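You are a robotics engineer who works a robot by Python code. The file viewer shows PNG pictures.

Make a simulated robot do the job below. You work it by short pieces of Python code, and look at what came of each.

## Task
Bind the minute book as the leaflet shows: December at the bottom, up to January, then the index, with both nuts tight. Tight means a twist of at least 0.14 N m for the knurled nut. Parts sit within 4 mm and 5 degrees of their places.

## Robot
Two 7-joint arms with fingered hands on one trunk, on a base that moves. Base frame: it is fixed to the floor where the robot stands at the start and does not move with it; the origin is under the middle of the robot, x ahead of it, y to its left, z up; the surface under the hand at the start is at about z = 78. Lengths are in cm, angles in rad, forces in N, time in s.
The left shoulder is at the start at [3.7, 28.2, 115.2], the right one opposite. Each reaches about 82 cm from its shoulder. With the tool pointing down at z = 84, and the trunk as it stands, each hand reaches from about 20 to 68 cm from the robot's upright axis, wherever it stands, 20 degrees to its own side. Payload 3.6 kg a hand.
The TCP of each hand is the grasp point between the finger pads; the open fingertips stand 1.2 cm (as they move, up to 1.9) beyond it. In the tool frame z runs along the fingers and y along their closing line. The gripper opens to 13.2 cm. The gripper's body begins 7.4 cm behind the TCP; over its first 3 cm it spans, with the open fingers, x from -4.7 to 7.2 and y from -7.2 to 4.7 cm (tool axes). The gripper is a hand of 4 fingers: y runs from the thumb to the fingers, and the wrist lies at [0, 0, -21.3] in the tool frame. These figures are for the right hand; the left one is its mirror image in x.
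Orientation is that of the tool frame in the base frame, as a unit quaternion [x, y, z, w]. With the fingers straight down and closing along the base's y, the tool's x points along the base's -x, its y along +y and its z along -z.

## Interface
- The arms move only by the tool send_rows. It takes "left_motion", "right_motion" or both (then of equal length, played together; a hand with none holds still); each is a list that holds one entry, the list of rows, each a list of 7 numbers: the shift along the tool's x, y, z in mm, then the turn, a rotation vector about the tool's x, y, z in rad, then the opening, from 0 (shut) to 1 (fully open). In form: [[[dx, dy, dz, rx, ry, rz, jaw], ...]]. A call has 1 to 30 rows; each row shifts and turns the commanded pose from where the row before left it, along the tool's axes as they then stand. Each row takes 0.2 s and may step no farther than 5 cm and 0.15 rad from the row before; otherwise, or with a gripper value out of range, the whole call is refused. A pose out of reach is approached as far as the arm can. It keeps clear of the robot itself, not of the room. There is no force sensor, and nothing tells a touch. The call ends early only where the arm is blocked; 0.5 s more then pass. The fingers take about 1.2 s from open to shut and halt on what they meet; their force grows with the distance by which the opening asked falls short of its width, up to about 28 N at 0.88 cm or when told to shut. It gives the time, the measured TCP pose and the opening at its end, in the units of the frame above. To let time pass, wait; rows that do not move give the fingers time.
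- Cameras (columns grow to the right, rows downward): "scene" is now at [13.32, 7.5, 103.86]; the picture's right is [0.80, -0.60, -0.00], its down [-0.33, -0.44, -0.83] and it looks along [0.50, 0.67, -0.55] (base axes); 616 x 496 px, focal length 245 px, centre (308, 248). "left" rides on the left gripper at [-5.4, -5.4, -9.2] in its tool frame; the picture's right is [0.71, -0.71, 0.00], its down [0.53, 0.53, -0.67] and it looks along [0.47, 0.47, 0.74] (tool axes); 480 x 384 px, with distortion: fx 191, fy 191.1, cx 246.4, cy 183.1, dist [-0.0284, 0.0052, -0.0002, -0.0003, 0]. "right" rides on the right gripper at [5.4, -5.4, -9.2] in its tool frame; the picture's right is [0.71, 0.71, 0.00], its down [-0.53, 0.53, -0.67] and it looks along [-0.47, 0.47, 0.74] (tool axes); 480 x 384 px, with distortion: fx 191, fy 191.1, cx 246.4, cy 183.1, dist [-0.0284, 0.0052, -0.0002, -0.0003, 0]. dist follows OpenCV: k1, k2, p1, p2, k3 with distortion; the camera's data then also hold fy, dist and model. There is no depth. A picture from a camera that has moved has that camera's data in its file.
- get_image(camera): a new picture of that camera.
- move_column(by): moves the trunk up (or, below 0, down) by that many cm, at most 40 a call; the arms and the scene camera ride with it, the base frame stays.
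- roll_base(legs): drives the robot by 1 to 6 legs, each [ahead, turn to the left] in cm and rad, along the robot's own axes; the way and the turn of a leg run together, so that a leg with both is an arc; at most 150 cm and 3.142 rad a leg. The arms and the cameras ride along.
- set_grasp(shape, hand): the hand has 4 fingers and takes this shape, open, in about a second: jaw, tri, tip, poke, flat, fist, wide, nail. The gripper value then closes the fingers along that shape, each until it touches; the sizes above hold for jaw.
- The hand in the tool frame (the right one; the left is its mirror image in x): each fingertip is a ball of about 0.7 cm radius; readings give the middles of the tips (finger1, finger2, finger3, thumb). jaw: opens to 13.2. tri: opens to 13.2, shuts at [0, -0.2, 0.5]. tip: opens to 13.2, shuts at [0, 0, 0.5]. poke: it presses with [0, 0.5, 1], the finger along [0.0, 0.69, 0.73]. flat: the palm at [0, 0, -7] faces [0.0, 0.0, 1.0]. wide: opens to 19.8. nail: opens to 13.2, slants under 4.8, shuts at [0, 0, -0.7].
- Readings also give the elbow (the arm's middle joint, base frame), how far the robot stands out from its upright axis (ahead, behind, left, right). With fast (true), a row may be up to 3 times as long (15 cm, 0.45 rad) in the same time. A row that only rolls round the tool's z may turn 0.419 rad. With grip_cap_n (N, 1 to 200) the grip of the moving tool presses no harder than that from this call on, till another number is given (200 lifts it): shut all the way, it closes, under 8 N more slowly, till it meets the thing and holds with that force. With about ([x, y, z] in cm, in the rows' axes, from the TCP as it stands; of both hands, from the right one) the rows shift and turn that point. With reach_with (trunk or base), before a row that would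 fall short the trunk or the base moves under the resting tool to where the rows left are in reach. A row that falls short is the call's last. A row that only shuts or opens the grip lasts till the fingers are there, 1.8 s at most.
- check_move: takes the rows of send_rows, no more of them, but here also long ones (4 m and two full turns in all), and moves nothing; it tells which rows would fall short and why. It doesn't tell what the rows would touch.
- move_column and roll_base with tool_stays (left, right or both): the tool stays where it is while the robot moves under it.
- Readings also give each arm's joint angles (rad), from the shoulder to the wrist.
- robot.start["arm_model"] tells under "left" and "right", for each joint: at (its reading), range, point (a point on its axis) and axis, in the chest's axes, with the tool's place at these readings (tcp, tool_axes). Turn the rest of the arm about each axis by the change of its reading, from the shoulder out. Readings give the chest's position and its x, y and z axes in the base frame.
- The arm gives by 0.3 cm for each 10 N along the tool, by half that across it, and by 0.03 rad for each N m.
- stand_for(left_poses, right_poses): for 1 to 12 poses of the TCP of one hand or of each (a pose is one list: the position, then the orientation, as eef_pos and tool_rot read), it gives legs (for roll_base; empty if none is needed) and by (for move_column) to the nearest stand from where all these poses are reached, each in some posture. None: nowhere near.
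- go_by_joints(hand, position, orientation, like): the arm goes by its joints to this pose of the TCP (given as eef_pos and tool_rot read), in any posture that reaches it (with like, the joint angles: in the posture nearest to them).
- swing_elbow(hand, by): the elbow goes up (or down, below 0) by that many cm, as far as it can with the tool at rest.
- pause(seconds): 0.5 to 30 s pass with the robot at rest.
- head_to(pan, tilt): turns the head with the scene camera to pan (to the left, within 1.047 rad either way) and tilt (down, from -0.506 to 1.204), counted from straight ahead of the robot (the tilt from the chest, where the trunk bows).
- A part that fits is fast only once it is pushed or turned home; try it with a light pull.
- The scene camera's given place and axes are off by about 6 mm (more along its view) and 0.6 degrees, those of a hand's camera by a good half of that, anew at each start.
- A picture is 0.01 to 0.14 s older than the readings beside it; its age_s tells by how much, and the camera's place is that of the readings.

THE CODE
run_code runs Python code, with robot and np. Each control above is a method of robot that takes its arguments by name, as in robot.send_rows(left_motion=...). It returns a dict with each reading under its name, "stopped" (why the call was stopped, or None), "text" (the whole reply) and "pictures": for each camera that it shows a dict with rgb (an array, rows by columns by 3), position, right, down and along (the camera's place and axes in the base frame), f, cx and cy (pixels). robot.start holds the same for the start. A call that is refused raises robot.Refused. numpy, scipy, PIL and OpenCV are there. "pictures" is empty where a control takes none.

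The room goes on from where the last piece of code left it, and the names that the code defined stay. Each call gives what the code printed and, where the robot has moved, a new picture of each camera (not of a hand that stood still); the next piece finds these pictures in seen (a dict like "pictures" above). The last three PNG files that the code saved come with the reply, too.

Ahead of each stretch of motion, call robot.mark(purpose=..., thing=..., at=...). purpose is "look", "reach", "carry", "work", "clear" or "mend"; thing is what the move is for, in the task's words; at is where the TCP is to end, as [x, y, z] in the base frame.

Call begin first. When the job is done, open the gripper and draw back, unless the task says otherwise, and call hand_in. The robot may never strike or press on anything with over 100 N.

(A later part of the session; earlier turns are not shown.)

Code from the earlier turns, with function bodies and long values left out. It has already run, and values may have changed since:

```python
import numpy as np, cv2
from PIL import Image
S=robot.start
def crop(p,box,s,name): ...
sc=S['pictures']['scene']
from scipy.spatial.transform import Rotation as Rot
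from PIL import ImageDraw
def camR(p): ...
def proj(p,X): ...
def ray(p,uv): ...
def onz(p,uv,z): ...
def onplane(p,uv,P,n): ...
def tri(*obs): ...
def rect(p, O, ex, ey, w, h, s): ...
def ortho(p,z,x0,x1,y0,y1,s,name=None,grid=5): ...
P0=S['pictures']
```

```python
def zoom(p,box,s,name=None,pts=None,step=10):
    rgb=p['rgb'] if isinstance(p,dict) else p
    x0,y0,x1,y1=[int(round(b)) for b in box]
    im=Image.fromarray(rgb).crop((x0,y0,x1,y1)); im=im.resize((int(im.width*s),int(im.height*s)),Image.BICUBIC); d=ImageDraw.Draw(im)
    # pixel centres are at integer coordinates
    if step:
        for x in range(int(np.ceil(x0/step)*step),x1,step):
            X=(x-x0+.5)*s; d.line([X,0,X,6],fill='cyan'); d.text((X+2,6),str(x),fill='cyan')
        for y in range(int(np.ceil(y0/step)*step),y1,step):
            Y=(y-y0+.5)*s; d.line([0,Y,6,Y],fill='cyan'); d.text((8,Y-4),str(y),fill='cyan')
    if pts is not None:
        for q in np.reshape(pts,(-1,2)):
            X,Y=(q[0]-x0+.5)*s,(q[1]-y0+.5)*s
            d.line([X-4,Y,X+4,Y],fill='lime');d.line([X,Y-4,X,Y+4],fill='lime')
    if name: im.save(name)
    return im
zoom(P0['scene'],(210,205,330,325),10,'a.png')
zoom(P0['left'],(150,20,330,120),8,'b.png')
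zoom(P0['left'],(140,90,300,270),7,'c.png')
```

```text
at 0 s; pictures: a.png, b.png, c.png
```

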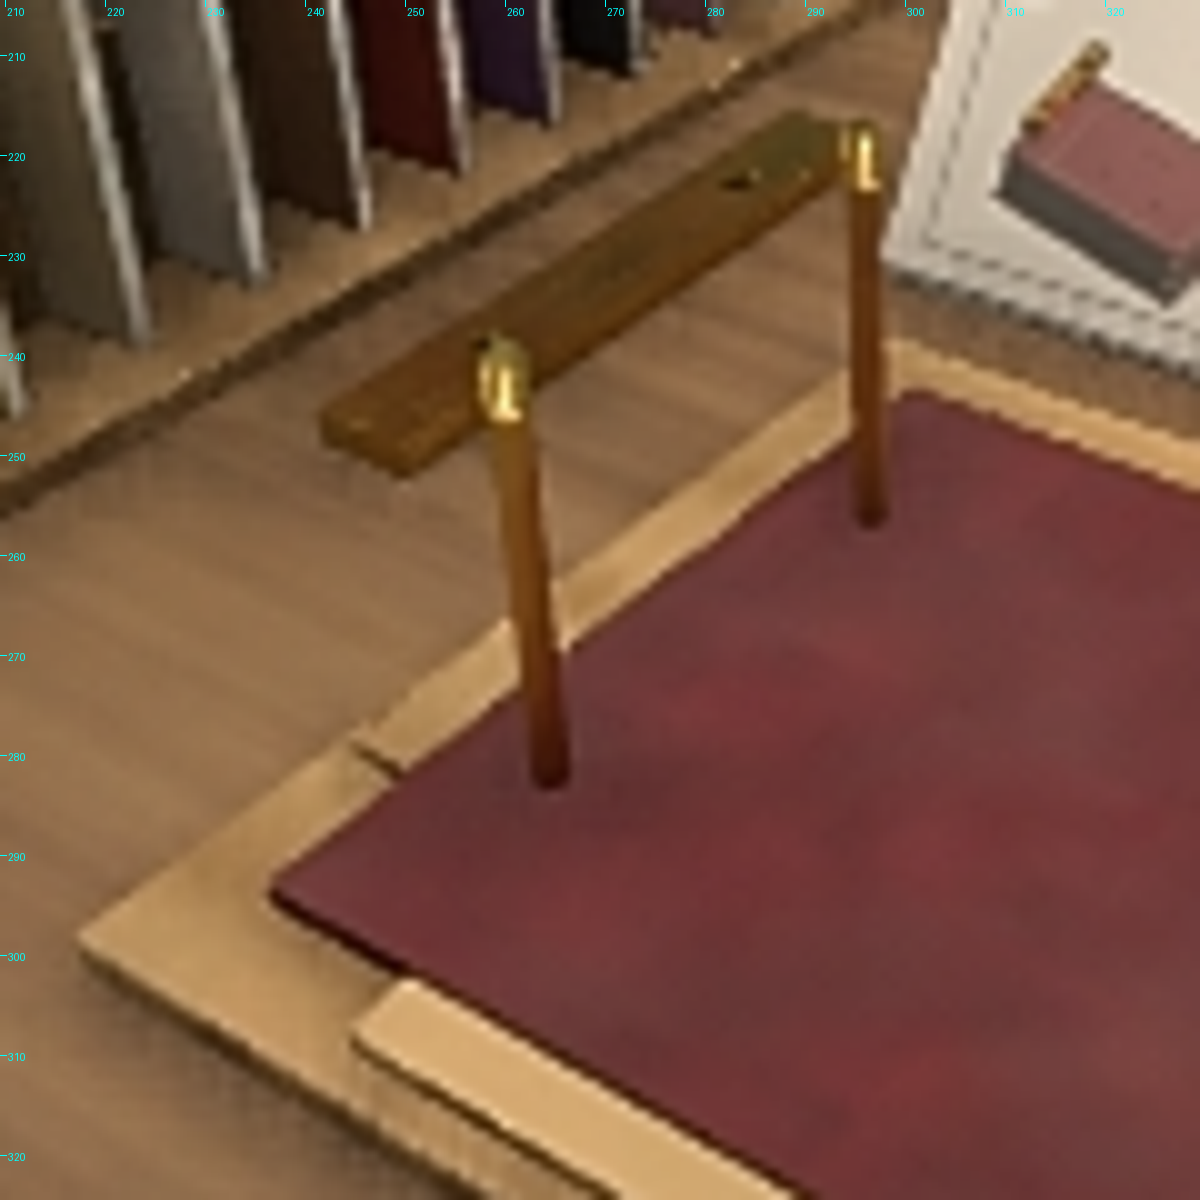

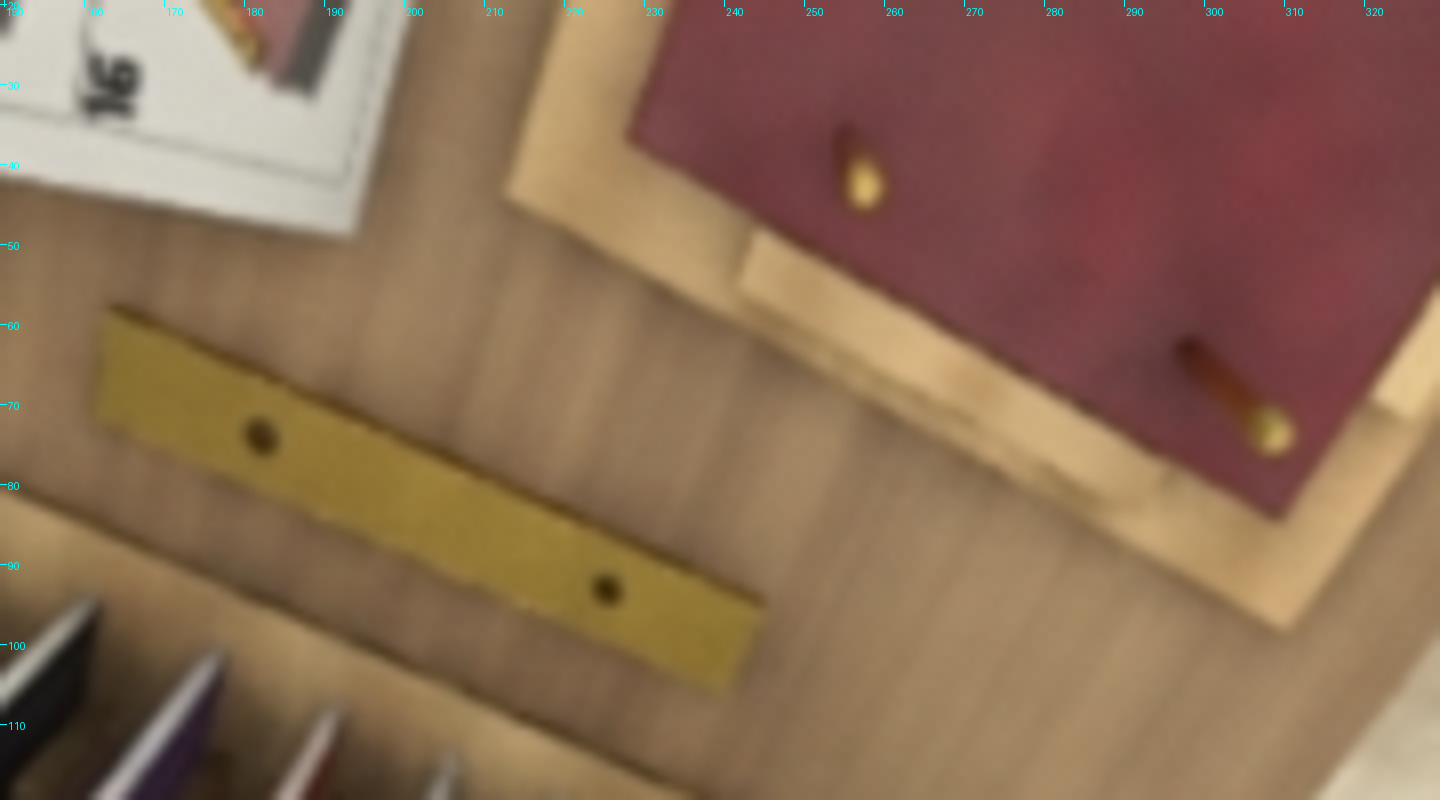

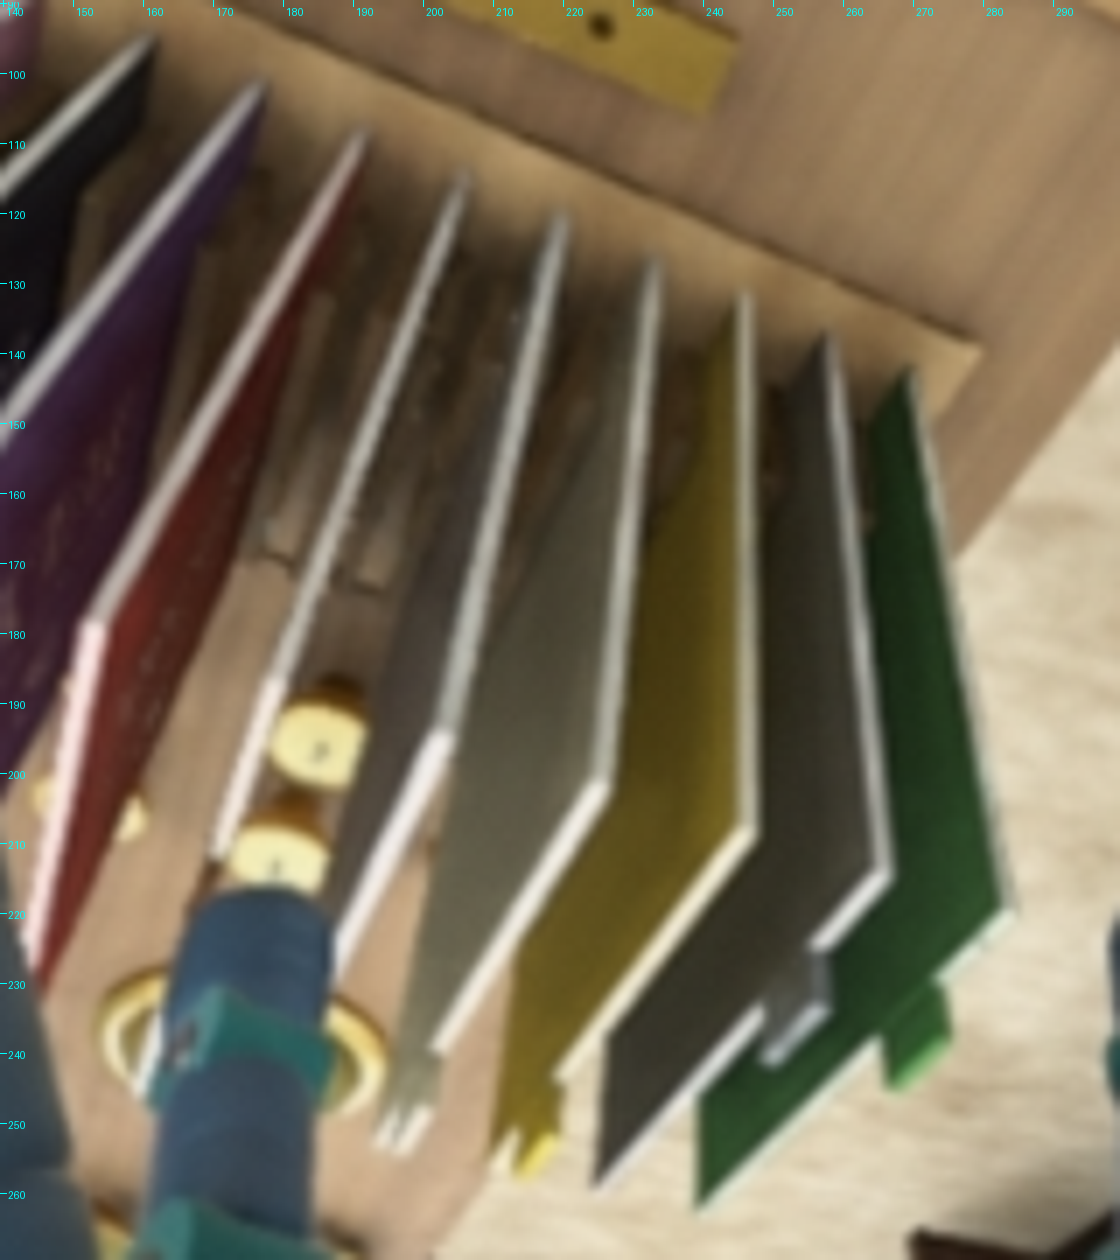

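```python
np.set_printoptions(precision=2,suppress=True,linewidth=160)
TH=np.radians(18.5)
def T(X):
    X=np.asarray(X,float); c,s=np.cos(TH),np.sin(TH)
    return np.stack([X[...,0]*c+X[...,1]*s,-X[...,0]*s+X[...,1]*c,X[...,2]],-1)
def B(X):
    X=np.asarray(X,float); c,s=np.cos(TH),np.sin(TH)
    return np.stack([X[...,0]*c-X[...,1]*s,X[...,0]*s+X[...,1]*c,X[...,2]],-1)
sc,lf,rt=P0['scene'],P0['left'],P0['right']
pairs={'post1 foot':((264,281),(297.6,62.8)),'post2 foot':((296,255.5),(254.8,36.5)),
'post1 tip':((259,238.5),(308.3,73.5)),'post2 tip':((295,216.5),(257.2,42.8)),
'cover fl':((236,292.8),(309,84.3)),'cover bl':((300.5,243),(227.3,36.3)),
'jig fl':((216.8,297.8),(309.7,98)),'jig bl':((298.7,238),(212,43.3)),
'strip hole2':((283,222.2),(181.6,73.7)),'strip fr':((249.5,250),(244.8,95)),
'green tr':((135,121),(283.5,219.5)),'green tl':((83.5,114.5),(239,261.5)),'green br':((182.3,261.5),(269,141.7)),
'grey tr':((159,119.3),(265.3,214)),'yel tr':((179.5,117.3),(246,208.3)),'cream tr':((198.3,115.7),(224.7,201.7)),'white tr':((215,113.8),(202,194.3)),'brown tr':((229.5,112.3),(178,186.5)),'red tr':((242.5,111),(152.5,178.5)),
'rack fr':((179.5,271.3),(279.3,138.5)),'leaflet bl':((297.8,230),(193.3,48.5))}
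for k,(a,b) in pairs.items():
    X,e=tri((sc,a),(lf,b)); print(k,X,T(X),e)
print(tri((sc,(516.5,403)),(rt,(248,81))))
```

```text
post1 foot [25.44 33.8  79.07] [34.85 23.98 79.07] [array([3.8, 0.4]), array([0.2, 3.8])]
post2 foot [33.22 36.51 79.02] [43.08 24.08 79.02] [array([3.2, 0.2]), array([0.4, 4.4])]
post1 tip [25.45 33.79 86.59] [34.86 23.97 86.59] [array([3.8, 0.7]), array([0.3, 4. ])]
post2 tip [33.15 36.5  86.6 ] [43.02 24.09 86.6 ] [array([3. , 0.2]), array([0.4, 4.4])]
cover fl [21.06 34.25 78.78] [30.84 25.8  78.78] [array([3.8, 0.6]), array([0.3, 3.2])]
cover bl [36.33 39.56 78.9 ] [47.   25.99 78.9 ] [array([2.9, 0.1]), array([0.7, 4.2])]
jig fl [18.6  35.5  78.23] [28.9  27.77 78.23] [array([4. , 0.7]), array([0.4, 3. ])]
jig bl [37.55 42.03 78.37] [48.95 27.95 78.37] [array([2.4, 0.1]), array([0.7, 3.4])]
strip hole2 [38.55 49.38 78.53] [52.23 34.6  78.53] [array([2.5, 0.3]), array([1.1, 3.4])]
strip fr [27.88 44.11 78.18] [40.43 32.98 78.18] [array([3.1, 0.6]), array([0.6, 3.1])]
green tr [ 16.85  47.17 100.  ] [ 30.94  39.38 100.  ] [array([3.1, 2.6]), array([1. , 2.5])]
green tl [11.81 61.62 99.79] [30.75 54.69 99.79] [array([4.3, 3.5]), array([1.1, 3.1])]
green br [16.89 47.34 78.4 ] [31.04 39.54 78.4 ] [array([3.7, 1.1]), array([0.7, 2.6])]
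grey tr [19.66 48.18 99.97] [33.93 39.46 99.97] [array([2.5, 2. ]), array([0.8, 2.3])]
yel tr [22.44 49.19 99.99] [36.89 39.53 99.99] [array([2.2, 1.7]), array([0.8, 2.2])]
cream tr [25.31 50.22 99.98] [39.94 39.6  99.98] [array([1.9, 1.5]), array([0.7, 2.2])]
white tr [ 28.2   51.17 100.03] [ 42.98  39.58 100.03] [array([1.9, 1.4]), array([0.8, 2.5])]
brown tr [ 31.01  52.14 100.04] [ 45.95  39.61 100.04] [array([2. , 1.3]), array([0.9, 2.8])]
red tr [ 33.78  53.12 100.06] [ 48.89  39.66 100.06] [array([1.9, 1.2]), array([1.1, 2.9])]
rack fr [15.81 45.21 78.16] [29.34 37.86 78.16] [array([3.6, 1. ]), array([0.6, 2.4])]
leaflet bl [39.3  44.8  78.38] [51.48 30.01 78.38] [array([2.4, 0.2]), array([0.9, 3.5])]
(array([36.25,  4.81, 78.51]), [array([-2. , -2.7]), array([-0.5, -1.3])])
at 0 s; pictures: none, as the robot has not moved
```

```python
def RB(Rt):
    return Rot.from_euler('z',TH).as_matrix()@Rt
def Rtool(yaw,pitch):
    # table frame. yaw 0,pitch 0: x=v,y=u,z=down (rack). yaw -90, pitch 90: x=u,y=down,z=v (book)
    R0=np.array([[0,1,0],[1,0,0],[0,0,-1]],float).T
    return Rot.from_euler('z',yaw,degrees=True).as_matrix()@R0@Rot.from_euler('x',pitch,degrees=True).as_matrix()
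print(Rtool(-90,90).T.round(2))
def pose7(pt,Rt): return list(B(pt))+list(Rot.from_matrix(RB(Rt)).as_quat())
poses=[pose7([31,47,98],Rtool(0,0)),pose7([31,47,122],Rtool(0,0)),pose7([70,47,98],Rtool(0,0)),pose7([70,47,122],Rtool(0,0)),pose7([39,5.6,88],Rtool(-90,85)),pose7([39,5.6,83],Rtool(-90,80))]
for ps in (poses,poses[:4],poses[4:]):
    try: print(robot.stand_for(right_poses=ps))
    except Exception as e: print(e)
for ps in (poses,poses[:4],poses[4:]):
    try: print(robot.stand_for(left_poses=ps))
    except Exception as e: print(e)
```

```text
[[ 1.  0.  0.]
 [ 0. -0. -1.]
 [-0.  1. -0.]]
{'stopped': None, 'text': 'legs: [[0.0, -1.571], [-22.5, 0.0], [0.0, 3.142]]\nby: 0.0', 'legs': [[0.0, -1.571], [-22.5, 0.0], [0.0, 3.142]], 'by': 0.0, 'pictures': {}}
{'stopped': None, 'text': 'legs: [[0.0, -1.571], [-22.5, 0.0], [0.0, 3.142]]\nby: 10.0', 'legs': [[0.0, -1.571], [-22.5, 0.0], [0.0, 3.142]], 'by': 10.0, 'pictures': {}}
{'stopped': None, 'text': 'legs: []\nby: -10.0', 'legs': [], 'by': -10.0, 'pictures': {}}
{'stopped': None, 'text': 'legs: [[0.0, 1.25], [23.72, 0.0], [0.0, -2.297]]\nby: 0.0', 'legs': [[0.0, 1.25], [23.72, 0.0], [0.0, -2.297]], 'by': 0.0, 'pictures': {}}
{'stopped': None, 'text': 'legs: [[0.0, 1.25], [23.72, 0.0], [0.0, -2.297]]\nby: 0.0', 'legs': [[0.0, 1.25], [23.72, 0.0], [0.0, -2.297]], 'by': 0.0, 'pictures': {}}
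{'stopped': None, 'text': 'legs: [[0.0, -0.262]]\nby: -10.0', 'legs': [[0.0, -0.262]], 'by': -10.0, 'pictures': {}}
at 0 s; pictures: scene
```

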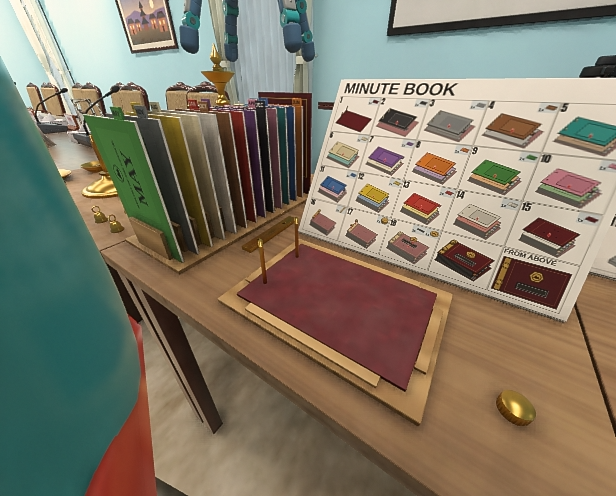

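```python
AM=S['arm_model']
def rotm(a,t):
    K=np.array([[0,-a[2],a[1]],[a[2],0,-a[0]],[-a[1],a[0],0]]); return np.eye(3)+np.sin(t)*K+(1-np.cos(t))*K@K
class Arm:
    def __init__(s,m):
        s.q0=np.array(m['at']); s.lim=np.array(m['range']); s.P=np.array(m['point']); s.A=np.array(m['axis']); s.A/=np.linalg.norm(s.A,axis=1,keepdims=True)
        s.tcp=np.array(m['tcp']); U,_,Vt=np.linalg.svd(np.array(m['tool_axes']).T); s.R0=U@Vt
    def fk(s,q):
        R=np.eye(3);t=np.zeros(3);Ps=[];As=[]
        for i in range(7):
            p=R@s.P[i]+t;a=R@s.A[i];Ps.append(p);As.append(a)
            Q=rotm(a,q[i]-s.q0[i]);R=Q@R;t=Q@(t-p)+p
        return R@s.tcp+t,R@s.R0,np.array(Ps),np.array(As)
    def ik(s,p,R,q,iters=60,center=0.15):
        q=np.array(q,float);mid=s.lim.mean(1);half=(s.lim[:,1]-s.lim[:,0])/2
        for it in range(iters):
            x,Rx,Ps,As=s.fk(q)
            e=np.r_[(p-x)/30,Rot.from_matrix(R@Rx.T).as_rotvec()]
            J=np.vstack([np.cross(As,x-Ps).T/30,As.T])
            Ji=J.T@np.linalg.inv(J@J.T+1e-4*np.eye(6))
            z=(q-mid)/half; g=-z**5/half*center*(1 if it<iters-10 else 0)
            dq=Ji@e+(np.eye(7)-Ji@J)@g
            m=np.abs(dq).max()
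            if m>0.4:dq*=0.4/m
            q=np.clip(q+dq,s.lim[:,0],s.lim[:,1])
            if m<2e-4:break
        x,Rx,Ps,As=s.fk(q)
        return q,np.linalg.norm(p-x)+30*np.linalg.norm(Rot.from_matrix(R@Rx.T).as_rotvec()),Ps
    def margin(s,q): return np.minimum(q-s.lim[:,0],s.lim[:,1]-q)
AR,AL=Arm(AM['right']),Arm(AM['left'])
x,R_,Ps,As=AR.fk(AR.q0); print(Ps,np.linalg.norm(Ps[3]-Ps[1]),np.linalg.norm(Ps[5]-Ps[3]))
qq=AR.q0.copy()
for e in (0.035,.2,.4,.6,1): 
    qq[3]=e;Ps=AR.fk(qq)[2];print(e,np.linalg.norm(Ps[5]-Ps[1]))
def chest(u,v,hd,z,bow=0.029):
    R=Rot.from_euler('ZY',[np.radians(hd),bow]).as_matrix()
    return np.array([u,v,z])+0.87*np.array([np.cos(np.radians(hd)),np.sin(np.radians(hd)),0]),R
import time
t0=time.time()
key=[([31,47,98],Rtool(0,0)),([31,47,122],Rtool(0,0)),([70,47,98],Rtool(0,0)),([70,47,122],Rtool(0,0)),([39,5.6,88],Rtool(-90,85)),([39,5.6,83],Rtool(-90,80))]
def ev(arm,st,key,seeds):
    c,Rc=chest(*st);out=[]
    for p,R in key:
        best=None
        for sd in seeds:
            q,e,Ps=arm.ik(Rc.T@(np.array(p)-c),Rc.T@R,sd)
            sc_=arm.margin(q).min() if e<0.1 else -e/10
            if best is None or sc_>best[0]:best=(sc_,q,Ps@Rc.T+c)
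        out.append(best)
    return out
seeds=[AR.q0,[0.6,0.6,-0.6,1.4,1.0,-1.0,0],[0.8,1.2,-0.2,1.4,-1.0,1.0,0]]
for st in [(5,30,30,115),(8,35,30,115),(8,35,45,115),(8,30,60,115),(8,40,30,115),(8,45,20,115),(8,45,0,115),(8,35,45,108),(8,35,45,122)]:
    o=ev(AR,st,key,seeds);print(st,np.array([a[0] for a in o]))
print(time.time()-t0)
```

```text
[[  1.91 -21.47   0.15]
 [  3.92 -27.66   2.13]
 [ 13.26 -27.01   2.22]
 [ 34.85 -22.86   3.64]
 [ 36.57 -14.17   7.5 ]
 [ 34.07   3.54  15.48]
 [ 34.23   3.55   9.98]] 31.33663989645348 28.94398037589163
0.035 60.09063924956574
0.2 60.280343363260144
0.4 59.96149927702173
0.6 59.04450637346034
1 55.458828186646436
(5, 30, 30, 115) [ 0.59  0.33 -0.18 -0.76  0.41  0.42]
(8, 35, 30, 115) [ 0.37  0.35  0.42 -0.13  0.33  0.34]
(8, 35, 45, 115) [0.15 0.37 0.42 0.13 0.14 0.35]
(8, 30, 60, 115) [0.1  0.36 0.42 0.09 0.02 0.03]
(8, 40, 30, 115) [0.18 0.36 0.43 0.08 0.28 0.32]
(8, 45, 20, 115) [ 0.14  0.35  0.43 -0.03  0.27  0.31]
(8, 45, 0, 115) [ 0.4   0.36 -0.53 -1.15  0.34  0.36]
(8, 35, 45, 108) [0.19 0.22 0.34 0.   0.13 0.13]
(8, 35, 45, 122) [0.16 0.36 0.5  0.23 0.24 0.34]
8.40949535369873
at 0 s; pictures: none, as the robot has not moved
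```

```python
def orthoT(p,z,u0,u1,v0,v1,s,name=None,grid=5):
    im=Image.fromarray(rect(p,B([u1,v1,z]),B([0,-1,0]),B([-1,0,0]),v1-v0,u1-u0,s)); d=ImageDraw.Draw(im)
    if grid:
        for x in np.arange(np.ceil(u0/grid)*grid,u1,grid):
            d.text((2,(u1-x)*s),f'{x:g}',fill='cyan')
            for y in np.arange(np.ceil(v0/grid)*grid,v1,grid):
                cx,cy=(v1-y)*s,(u1-x)*s
                d.line([cx-3,cy,cx+3,cy],fill='cyan');d.line([cx,cy-3,cx,cy+3],fill='cyan')
        for y in np.arange(np.ceil(v0/grid)*grid,v1,grid): d.text(((v1-y)*s,2),f'{y:g}',fill='cyan')
    if name: im.save(name)
    return im
print('leg foot',T(onz(sc,(215,433),0)))
orthoT(lf,0,-120,100,-60,200,4.5,'a.png',20)
orthoT(sc,0,-120,100,-60,200,4.5,'b.png',20)
orthoT(rt,0,-120,100,-60,200,4.5,'c.png',20)
```

```text
leg foot [26.36 51.28  0.  ]
at 0 s; pictures: a.png, b.png, c.png
```

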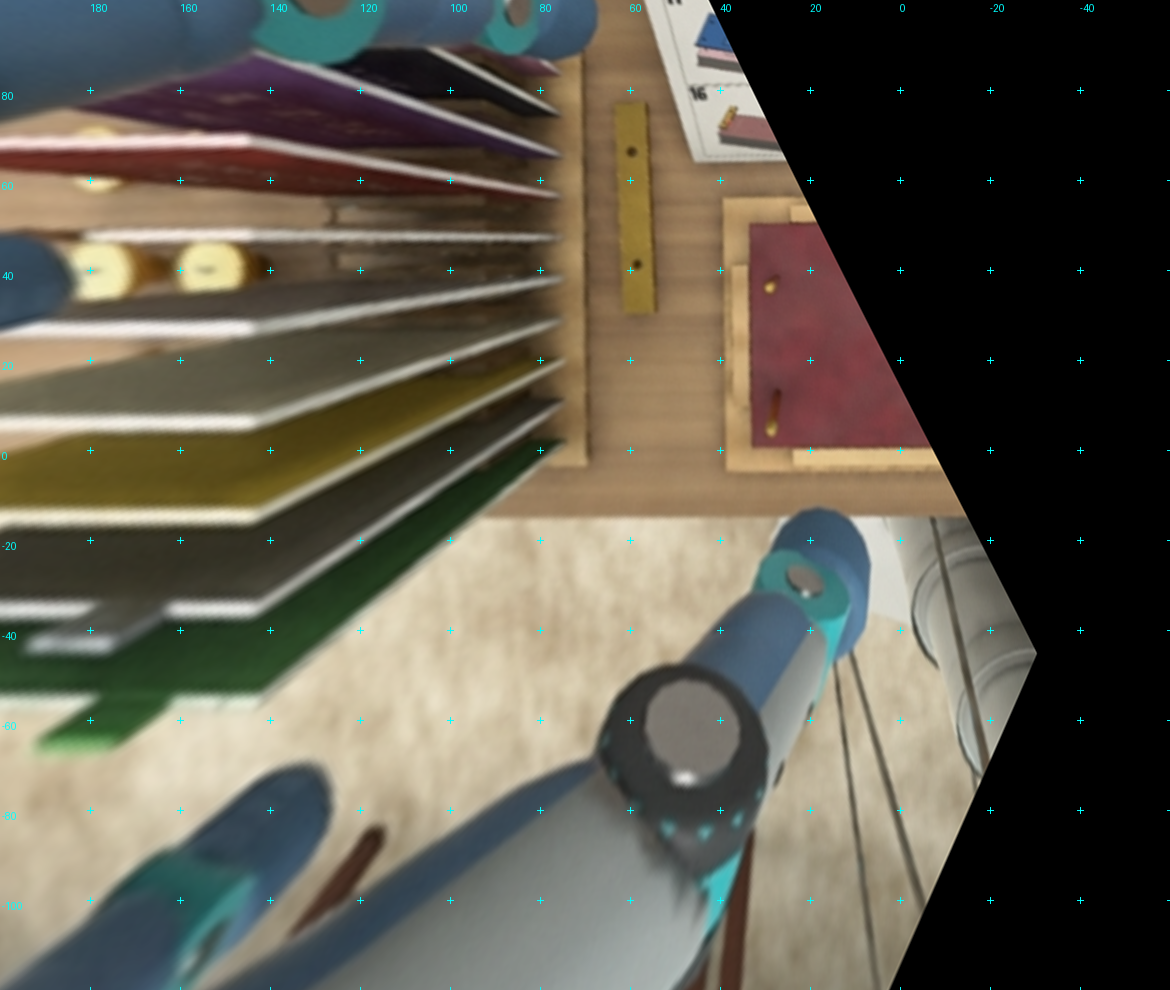

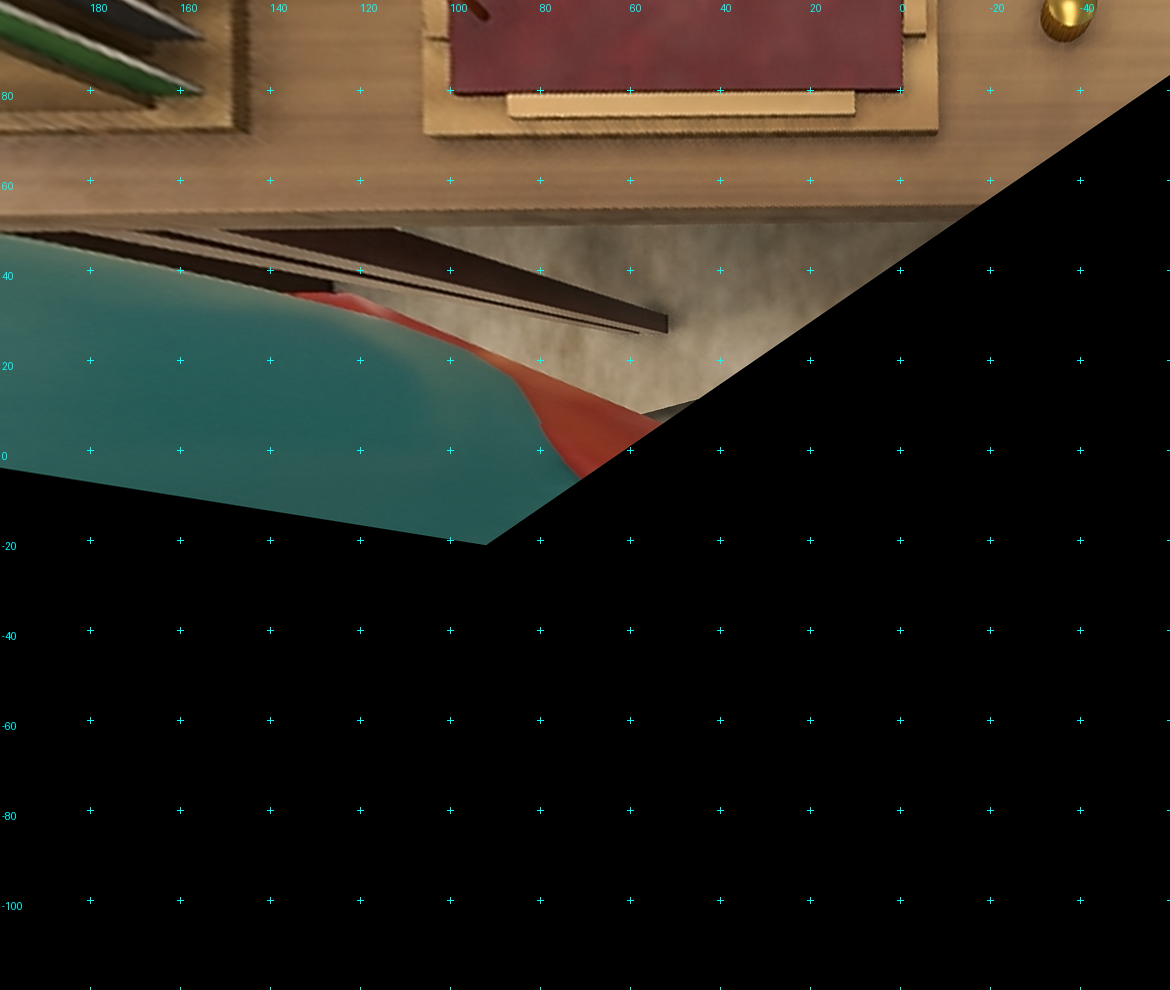

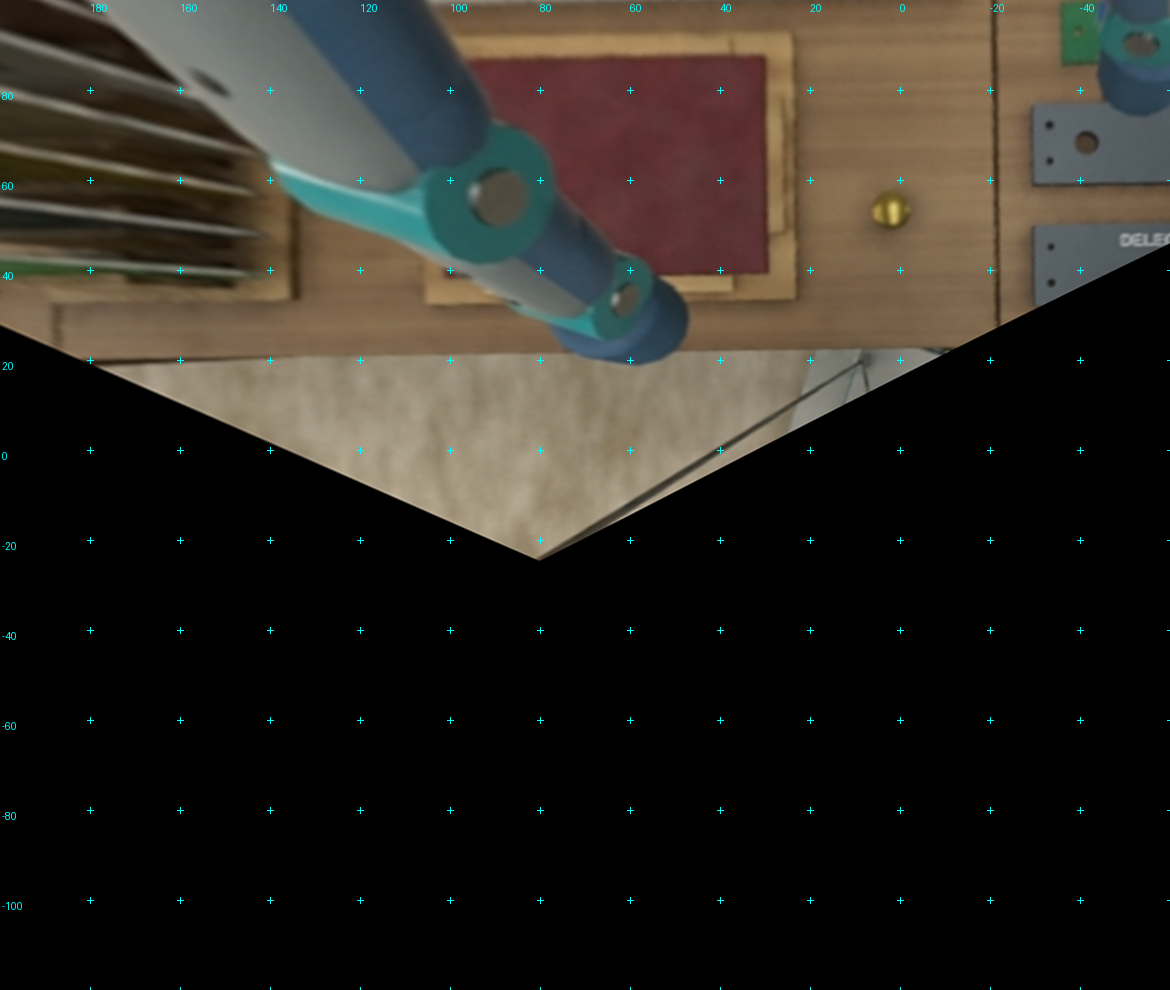

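```python
def rows_between(poses,p0,R0,jaw):
    rows=[];p,R=np.array(p0,float),R0
    for i,(pp,RR) in enumerate(poses):
        j=jaw[i] if hasattr(jaw,'__len__') else jaw
        rows.append([float(a) for a in np.r_[R.T@(np.array(pp)-p)*10,Rot.from_matrix(R.T@RR).as_rotvec(),j]]);p,R=np.array(pp,float),RR
    return rows
def cur(r,h): return np.array(r[h+'_eef_pos'],float),Rot.from_quat(r[h+'_tool_rot']).as_matrix()
def emu(st,seq,h='right'):
    u,v,hd,z=st;Rz=Rot.from_euler('z',-hd,degrees=True).as_matrix()
    ps=[(Rz@(np.array(p,float)-[u,v,z-114.78]),Rz@R) for p,R in seq]
    r=robot.check_move(**{h+'_motion':[rows_between(ps,*cur(S,h),0.2)]})
    return r
def cyc(uk):
    return [([uk,47,104],Rtool(0,0)),([uk,47,98],Rtool(0,0)),([uk,47,110],Rtool(0,0)),([uk,47,122],Rtool(0,0)),([(uk+39)/2,28,122],Rtool(-50,10)),([39,12,112],Rtool(-90,45)),([39,5.6,95],Rtool(-90,85)),([39,5.6,88],Rtool(-90,85)),([39,5.6,83],Rtool(-90,80))]
r=emu((6,33,35,120),cyc(67));print(r)
r=emu((6,33,35,120),cyc(31));print(r['text'])
```

```text
{'stopped': None, 'text': 'right hand would fall short: row 6, 7, 8, 9 (row 6: joint 2, 4 at its end (1 is at the shoulder); short by 8.0 cm and 0.314 rad; another posture of the arm reaches the last pose; with reach_with the robot looks for a place from which the rows are in reach)\nright fingertips at the last pose, as now bent (base frame): [[17.3, -45.1, 77.8], [10.7, -42.0, 70.7], [5.5, -36.8, 77.8], [12.2, -39.9, 85.0]]', 'right hand would fall short': 'row 6, 7, 8, 9 (row 6: joint 2, 4 at its end (1 is at the shoulder); short by 8.0 cm and 0.314 rad; another posture of the arm reaches the last pose; with reach_with the robot looks for a place from which the rows are in reach)', 'right fingertips at the last pose, as now bent (base frame)': [[17.3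, -45.1, 77.8], [10.7, -42.0, 70.7], [5.5, -36.8, 77.8], [12.2, -39.9, 85.0]], 'pictures': {}}
right hand would fall short: row 6, 7, 8, 9 (row 6: joint 4, 7 at its end (1 is at the shoulder); short by 16.2 cm and 0.785 rad; another posture of the arm reaches the last pose; with reach_with the robot looks for a place from which the rows are in reach)
right fingertips at the last pose, as now bent (base frame): [[17.3, -45.1, 77.8], [10.7, -42.0, 70.7], [5.6, -36.8, 77.8], [12.2, -39.9, 85.0]]
at 0 s; pictures: scene
```

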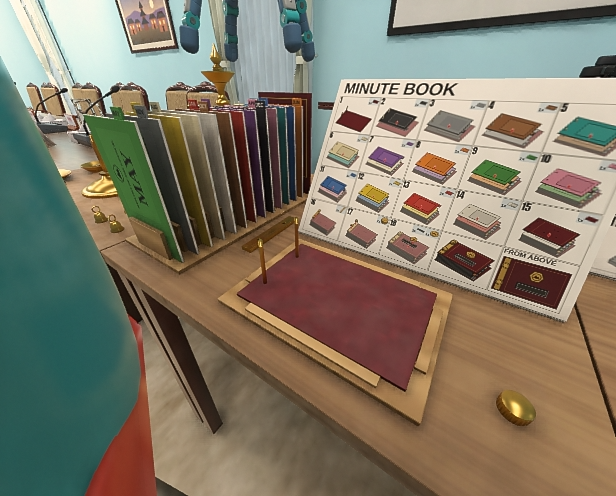

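```python
for st in [(6,33,35,120),(6,38,25,120)]:
    o=ev(AR,st,key,seeds);print(st)
    for a in o: print(round(a[0],2),a[1],'sh',a[2][1],'elb',a[2][3],'wr',a[2][5])
# leaflet plane: bottom-left, bottom-right, top-left
bl=onz(sc,(297.8,230),78.4);br=onz(sc,(565.5,321),78.4);print(T(bl),T(br))
for uv in [(341.5,79.5)]:
    X=onplane(sc,uv,bl,B([0,1,0]));print('top left',T(X))
print('left cam edge',T(onplane(lf,(0,17),T(bl)*0+B([51.5,30,78.4]),B([0,1,0]))))
```

```text
(6, 33, 35, 120)
0.39 [ 1.5   0.48 -1.32  2.12  1.5  -1.54  2.54] sh [ 25.86  13.07 121.82] elb [ 53.16  28.39 120.34] wr [ 31.01  47.   119.29]
0.41 [ 2.13  0.7  -1.21  1.89 -0.93  1.59 -0.83] sh [ 25.44  13.21 122.98] elb [ 48.66  24.2  140.94] wr [ 31.    47.01 143.29]
0.48 [ 1.43  0.7  -1.26  0.98 -1.58  1.53 -1.98] sh [ 25.87  13.03 121.69] elb [ 55.95  21.74 120.55] wr [ 70.01  47.01 119.29]
0.13 [ 1.9   0.62 -1.39  0.52 -1.36  1.88 -2.21] sh [ 25.66  13.22 122.59] elb [ 51.53  26.81 133.91] wr [ 70.01  47.01 143.29]
0.4 [ 0.25  1.6  -1.97  1.74 -2.46 -1.5  -0.24] sh [ 24.89  11.74 120.14] elb [ 44.08 -12.97 118.23] wr [ 39.01 -15.61  89.86]
0.46 [ 0.25  1.49 -1.99  1.64 -2.4  -1.43 -0.25] sh [ 24.89  11.74 120.14] elb [ 44.34 -12.29 114.98] wr [ 39.01 -15.37  86.7 ]
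(6, 38, 25, 120)
0.35 [ 1.53  0.45 -1.34  2.16  1.51 -1.52  2.45] sh [ 22.1   14.94 121.88] elb [ 51.26  26.38 120.89] wr [ 31.01  47.   119.29]
0.42 [ 2.13  0.68 -1.18  1.93 -0.92  1.59 -0.94] sh [ 21.7   15.13 122.99] elb [ 46.21  22.48 141.09] wr [ 31.    47.01 143.29]
0.47 [ 1.49  0.51 -1.27  0.78 -1.59  1.53 -2.14] sh [ 22.1   14.92 121.81] elb [ 51.93  24.44 120.46] wr [ 70.01  47.01 119.29]
-0.12 [ 1.95  0.34 -1.24  0.13  1.58 -1.91  0.66] sh [ 21.88  15.11 122.68] elb [ 45.92  32.14 133.36] wr [ 69.1   46.4  143.23]
0.39 [-0.67  0.69  0.38  1.58  2.38 -1.61  1.2 ] sh [ 19.3   13.15 120.54] elb [ 13.03 -11.23 101.87] wr [ 39.   -15.61  89.85]
0.44 [-0.62  0.71  0.29  1.47  2.3  -1.56  1.1 ] sh [ 19.37  13.16 120.48] elb [ 14.33 -11.02 101.2 ] wr [ 39.   -15.37  86.7 ]
[51.22 30.44 78.4 ] [ 51.5  -12.55  78.4 ]
top left [ 66.62  30.44 104.92]
left cam edge [62.21 30.   98.09]
at 0 s; pictures: none, as the robot has not moved
```

```python
from scipy.interpolate import PchipInterpolator, CubicSpline
def wpose(W,yaw,pitch):
    R=Rtool(yaw,pitch);return np.array(W,float)+21.3*R[:,2],R
def carry_keys(uk):
    return [wpose([uk,47,143.3],0,0),wpose([(uk+2*50)/3,30,143],-40,5),wpose([50,8,132],-75,35),wpose([47,-10,112],-90,70),wpose([39,-15.6,96],-90,85)]
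def cyc(uk):
    return [([uk,47,106],Rtool(0,0)),([uk,47,98],Rtool(0,0)),([uk,47,110],Rtool(0,0))]+carry_keys(uk)+[([39,5.6,88],Rtool(-90,85)),([39,5.6,83],Rtool(-90,80)),([39,0,83.5],Rtool(-90,80))]
def back(uk):
    return [wpose([44,-15,108],-90,70),wpose([50,8,128],-70,35),wpose([(uk+2*50)/3,32,134],-30,5)]
def dense(seq,dp=3,da=0.12):
    out=[seq[0]]
    for (p,R),(p2,R2) in zip(seq[:-1],seq[1:]):
        p,p2=np.array(p,float),np.array(p2,float);rv=Rot.from_matrix(R.T@R2).as_rotvec()
        n=max(1,int(np.ceil(max(np.linalg.norm(p2-p)/dp,np.linalg.norm(rv)/da))))
        out+=[(p+(p2-p)*i/n,R@Rot.from_rotvec(rv*i/n).as_matrix()) for i in range(1,n+1)]
    return out
def sim(st,seq,q,arm=AR,verbose=False):
    c,Rc=chest(*st);res=[]
    for p,R in dense(seq):
        q,e,Ps=arm.ik(Rc.T@(np.array(p)-c),Rc.T@R,q,iters=16,center=0.1);res.append((q,e,Ps@Rc.T+c))
    return res
t0=time.time()
for st in [(6,33,35,120),(6,38,30,120),(6,36,35,115),(6,33,45,120)]:
    for uk in (31,49,67):
        r=emu(st,cyc(uk)+back(uk)+[([uk,47,106],Rtool(0,0))]);print(st,uk,r['text'].split('\n')[0])
print(time.time()-t0)
```

```text
(6, 33, 35, 120) 31 right hand would fall short: row 15 (row 15: joint 2 at its end (1 is at the shoulder); short by 15.8 cm and 0.436 rad; another posture of the arm reaches the last pose; with reach_with the robot looks for a place from which the rows are in reach)
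(6, 33, 35, 120) 49 right hand would fall short: row 7, 8, 9, 10, 11, 12, 13 (row 7: joint 2, 5 at its end (1 is at the shoulder); short by 5.3 cm and 0.262 rad; another posture of the arm reaches the last pose; with reach_with the robot looks for a place from which the rows are in reach)
(6, 33, 35, 120) 67 right hand would fall short: row 7, 8, 9, 10, 11, 12, 13 (row 7: joint 2, 5 at its end (1 is at the shoulder); short by 5.3 cm and 0.262 rad; another posture of the arm reaches the last pose; with reach_with the robot looks for a place from which the rows are in reach)
(6, 38, 30, 120) 31 right hand would fall short: row 15 (row 15: joint 2 at its end (1 is at the shoulder); short by 13.8 cm and 0.384 rad; another posture of the arm reaches the last pose; with reach_with the robot looks for a place from which the rows are in reach)
(6, 38, 30, 120) 49 right hand would fall short: row 8, 9, 10, 11, 12 (row 8: joint 2, 5 at its end (1 is at the shoulder); short by 13.8 cm and 0.262 rad; another posture of the arm reaches the last pose; with reach_with the robot looks for a place from which the rows are in reach)
(6, 38, 30, 120) 67 right hand would fall short: row 8, 9, 10, 11, 12 (row 8: joint 2, 5 at its end (1 is at the shoulder); short by 13.8 cm and 0.262 rad; another posture of the arm reaches the last pose; with reach_with the robot looks for a place from which the rows are in reach)
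(6, 36, 35, 115) 31 right hand would fall short: row 7, 8, 9, 10, 11, 12, 13 (row 7: joint 2 at its end (1 is at the shoulder); short by 10.0 cm and 0.489 rad; another posture of the arm reaches the last pose; with reach_with the robot looks for a place from which the rows are in reach)
(6, 36, 35, 115) 49 right hand would fall short: row 7, 8, 9, 10, 11, 12, 13 (row 7: joint 2 at its end (1 is at the shoulder); short by 10.0 cm and 0.489 rad; another posture of the arm reaches the last pose; with reach_with the robot looks for a place from which the rows are in reach)
(6, 36, 35, 115) 67 right hand would fall short: row 7, 8, 9, 10, 11, 12, 13 (row 7: joint 2 at its end (1 is at the shoulder); short by 10.0 cm and 0.489 rad; another posture of the arm reaches the last pose; with reach_with the robot looks for a place from which the rows are in reach)
(6, 33, 45, 120) 31 right hand would fall short: row 6, 7, 8, 9, 10, 11, 12, 13, 14, 15 (row 6: joint 2, 4 at its end (1 is at the shoulder); short by 1.8 cm and 0.105 rad; another posture of the arm reaches the last pose; with reach_with the robot looks for a place from which the rows are in reach)
(6, 33, 45, 120) 49 right hand would fall short: row 6, 7, 8, 9, 10, 11, 12, 13, 14 (row 6: joint 2, 4 at its end (1 is at the shoulder); short by 1.4 cm and 0.087 rad; another posture of the arm reaches the last pose; with reach_with the robot looks for a place from which the rows are in reach)
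(6, 33, 45, 120) 67 right hand would fall short: row 6, 7, 8, 9, 10, 11, 12, 13 (row 6: joint 2 at its end (1 is at the shoulder); short by 1.4 cm and 0.07 rad; another posture of the arm reaches the last pose; with reach_with the robot looks for a place from which the rows are in reach)
13.235603332519531
at 0 s; pictures: scene
```

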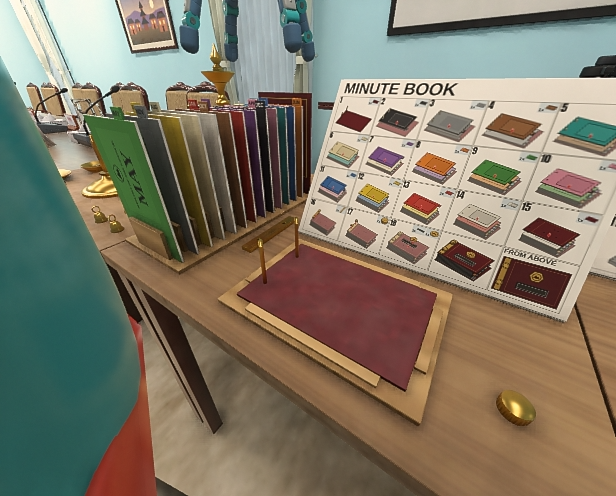

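```python
def sim(st,seq,q,arm=AR,center=0.0,iters=4):
    c,Rc=chest(*st);res=[]
    for p,R in dense(seq):
        q,e,Ps=arm.ik(Rc.T@(np.array(p)-c),Rc.T@R,q,iters=10+iters,center=center);res.append((q,e,Ps@Rc.T+c))
    return res
st=(6,33,35,120)
c,Rc=chest(*st);x,R_,_,_=AR.fk(AR.q0);startp=(Rc@x+c,Rc@R_)
for cen in (0,0.1):
    res=sim(st,[startp]+cyc(49),AR.q0,center=cen)
    for q,e,Ps in res[::3]: print(q,round(e,1),'elb',Ps[3],'wr',Ps[5])
    print()
```

```text
[ 1.6   0.24 -0.85  1.63  1.58 -1.99  0.13] 0.0 elb [ 48.45  34.81 122.63] wr [ 32.95  56.19 134.49]
[ 1.54  0.31 -0.85  1.69  1.57 -1.99  0.44] 0.0 elb [ 50.2   32.82 121.5 ] wr [ 35.48  54.74 133.35]
[ 1.49  0.38 -0.85  1.73  1.55 -1.99  0.73] 0.0 elb [ 51.73  30.7  120.42] wr [ 38.01  53.29 132.21]
[ 1.44  0.45 -0.84  1.77  1.54 -1.99  1.02] 0.0 elb [ 53.03  28.49 119.39] wr [ 40.55  51.84 131.08]
[ 1.38  0.51 -0.83  1.8   1.52 -1.99  1.3 ] 0.0 elb [ 54.1   26.23 118.4 ] wr [ 43.09  50.39 129.94]
[ 1.33  0.57 -0.82  1.81  1.49 -1.98  1.58] 0.0 elb [ 54.92  23.98 117.47] wr [ 45.63  48.94 128.8 ]
[ 1.28  0.63 -0.8   1.81  1.47 -1.98  1.84] 0.0 elb [ 55.53  21.78 116.58] wr [ 48.16  47.48 127.67]
[ 1.17  0.64 -0.86  1.83  1.36 -1.89  1.9 ] 0.0 elb [ 55.29  20.08 113.37] wr [ 49.01  47.   121.96]
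[ 1.23  0.65 -0.82  1.82  1.42 -1.95  1.92] 0.0 elb [ 55.56  20.69 115.14] wr [ 49.01  47.   125.29]
[ 1.42  0.69 -0.79  1.76  1.61 -2.01  1.95] 0.0 elb [ 55.97  21.73 121.41] wr [ 49.01  47.   133.69]
[ 1.63  0.74 -0.85  1.64  1.78 -2.01  1.93] 0.0 elb [ 55.33  21.79 128.15] wr [ 49.01  47.   140.89]
[ 1.65  0.92 -0.84  1.78  1.93 -1.99  2.18] 0.0 elb [ 55.95  16.54 130.03] wr [ 49.32  41.44 143.21]
[ 1.56  1.2  -0.76  2.    2.09 -1.93  2.5 ] 0.0 elb [ 55.64   7.74 130.04] wr [ 49.63  32.89 143.05]
[ 1.34  1.55 -0.63  2.18  2.21 -1.69  2.59] 0.0 elb [ 51.6   -3.08 129.44] wr [ 50.53  23.69 140.4 ]
[ 1.    2.13 -0.66  2.33  2.48 -1.19  2.28] 0.0 elb [ 38.57 -12.12 135.22] wr [ 50.68  14.16 135.65]
[ 1.09  2.47 -1.21  2.43  2.74 -0.92  1.81] 0.0 elb [ 29.   -13.97 137.16] wr [ 49.71   4.54 129.02]
[ 1.36  2.56 -1.9   2.35  2.86 -0.92  1.33] 0.1 elb [ 25.32 -16.45 132.32] wr [ 48.31  -4.8  119.16]
[ 1.66  2.57 -2.44  2.14  2.86 -1.07  1.02] 5.2 elb [ 25.38 -17.89 126.43] wr [ 47.    -9.97 108.89]
[ 1.82  2.57 -2.57  1.96  2.86 -1.23  0.71] 18.0 elb [ 26.21 -18.11 123.68] wr [ 48.83 -12.78 106.43]
[ 1.95  2.57 -2.57  1.86  2.86 -1.27  0.57] 33.3 elb [ 27.33 -18.06 121.71] wr [ 51.87 -13.47 107.06]
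[ 2.01  2.57 -2.57  1.83  2.86 -1.17  0.48] 44.7 elb [ 27.91 -17.97 120.85] wr [ 53.15 -13.35 107.47]

[ 1.64  0.27 -0.9   1.63  1.62 -1.94  0.13] 0.0 elb [ 48.8   34.37 123.97] wr [ 32.95  56.19 134.49]
[ 1.68  0.41 -1.03  1.69  1.71 -1.81  0.42] 0.0 elb [ 50.99  31.36 126.25] wr [ 35.48  54.74 133.35]
[ 1.71  0.53 -1.13  1.74  1.76 -1.7   0.71] 0.0 elb [ 52.48  28.61 127.83] wr [ 38.01  53.29 132.21]
[ 1.72  0.62 -1.22  1.78  1.79 -1.62  0.99] 0.0 elb [ 53.56  26.07 128.91] wr [ 40.55  51.84 131.08]
[ 1.73  0.71 -1.3   1.81  1.81 -1.56  1.26] 0.0 elb [ 54.35  23.73 129.62] wr [ 43.09  50.39 129.94]
[ 1.73  0.78 -1.37  1.82  1.81 -1.5   1.54] 0.0 elb [ 54.95  21.56 130.04] wr [ 45.63  48.94 128.8 ]
[ 1.73  0.85 -1.43  1.83  1.81 -1.46  1.81] 0.0 elb [ 55.4   19.58 130.24] wr [ 48.16  47.48 127.67]
[ 1.65  0.84 -1.51  1.84  1.72 -1.35  1.92] 0.0 elb [ 55.99  19.5  127.7 ] wr [ 49.01  47.   121.96]
[ 1.71  0.86 -1.48  1.84  1.78 -1.4   1.91] 0.0 elb [ 55.67  19.15 129.54] wr [ 49.01  47.   125.29]
[ 1.85  0.9  -1.42  1.77  1.94 -1.53  1.85] 0.0 elb [ 54.42  18.56 133.82] wr [ 49.01  47.   133.69]
[ 1.98  0.9  -1.39  1.65  2.06 -1.65  1.79] 0.0 elb [ 52.83  18.53 137.28] wr [ 49.01  47.   140.89]
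[ 2.04  1.08 -1.41  1.79  2.15 -1.65  2.  ] 0.0 elb [ 52.46  13.   138.86] wr [ 49.32  41.44 143.21]
[ 2.07  1.36 -1.45  2.01  2.23 -1.62  2.29] 0.0 elb [ 51.17   4.34 138.53] wr [ 49.63  32.89 143.05]
[ 2.03  1.68 -1.47  2.21  2.27 -1.49  2.44] 0.0 elb [ 47.96  -4.7  135.41] wr [ 50.52  23.69 140.4 ]
[ 1.92  2.05 -1.51  2.36  2.31 -1.3   2.42] 0.0 elb [ 40.98 -12.74 131.18] wr [ 50.68  14.16 135.65]
[ 1.82  2.43 -1.7   2.43  2.38 -1.13  2.18] 0.0 elb [ 30.8  -17.31 127.45] wr [ 49.71   4.54 129.02]
[ 1.61  2.57 -2.01  2.34  2.67 -0.98  1.53] 3.0 elb [ 25.7  -17.58 128.29] wr [ 49.24  -3.51 119.02]
[ 1.66  2.57 -2.44  2.14  2.86 -1.07  1.02] 5.2 elb [ 25.38 -17.89 126.43] wr [ 47.    -9.97 108.89]
[ 1.82  2.57 -2.57  1.96  2.86 -1.23  0.71] 18.0 elb [ 26.21 -18.11 123.68] wr [ 48.83 -12.78 106.43]
[ 1.95  2.57 -2.57  1.86  2.86 -1.27  0.57] 33.3 elb [ 27.33 -18.06 121.71] wr [ 51.87 -13.47 107.06]
[ 2.01  2.57 -2.57  1.83  2.86 -1.17  0.48] 44.7 elb [ 27.91 -17.97 120.85] wr [ 53.15 -13.35 107.47]
at 0 s; pictures: none, as the robot has not moved
```

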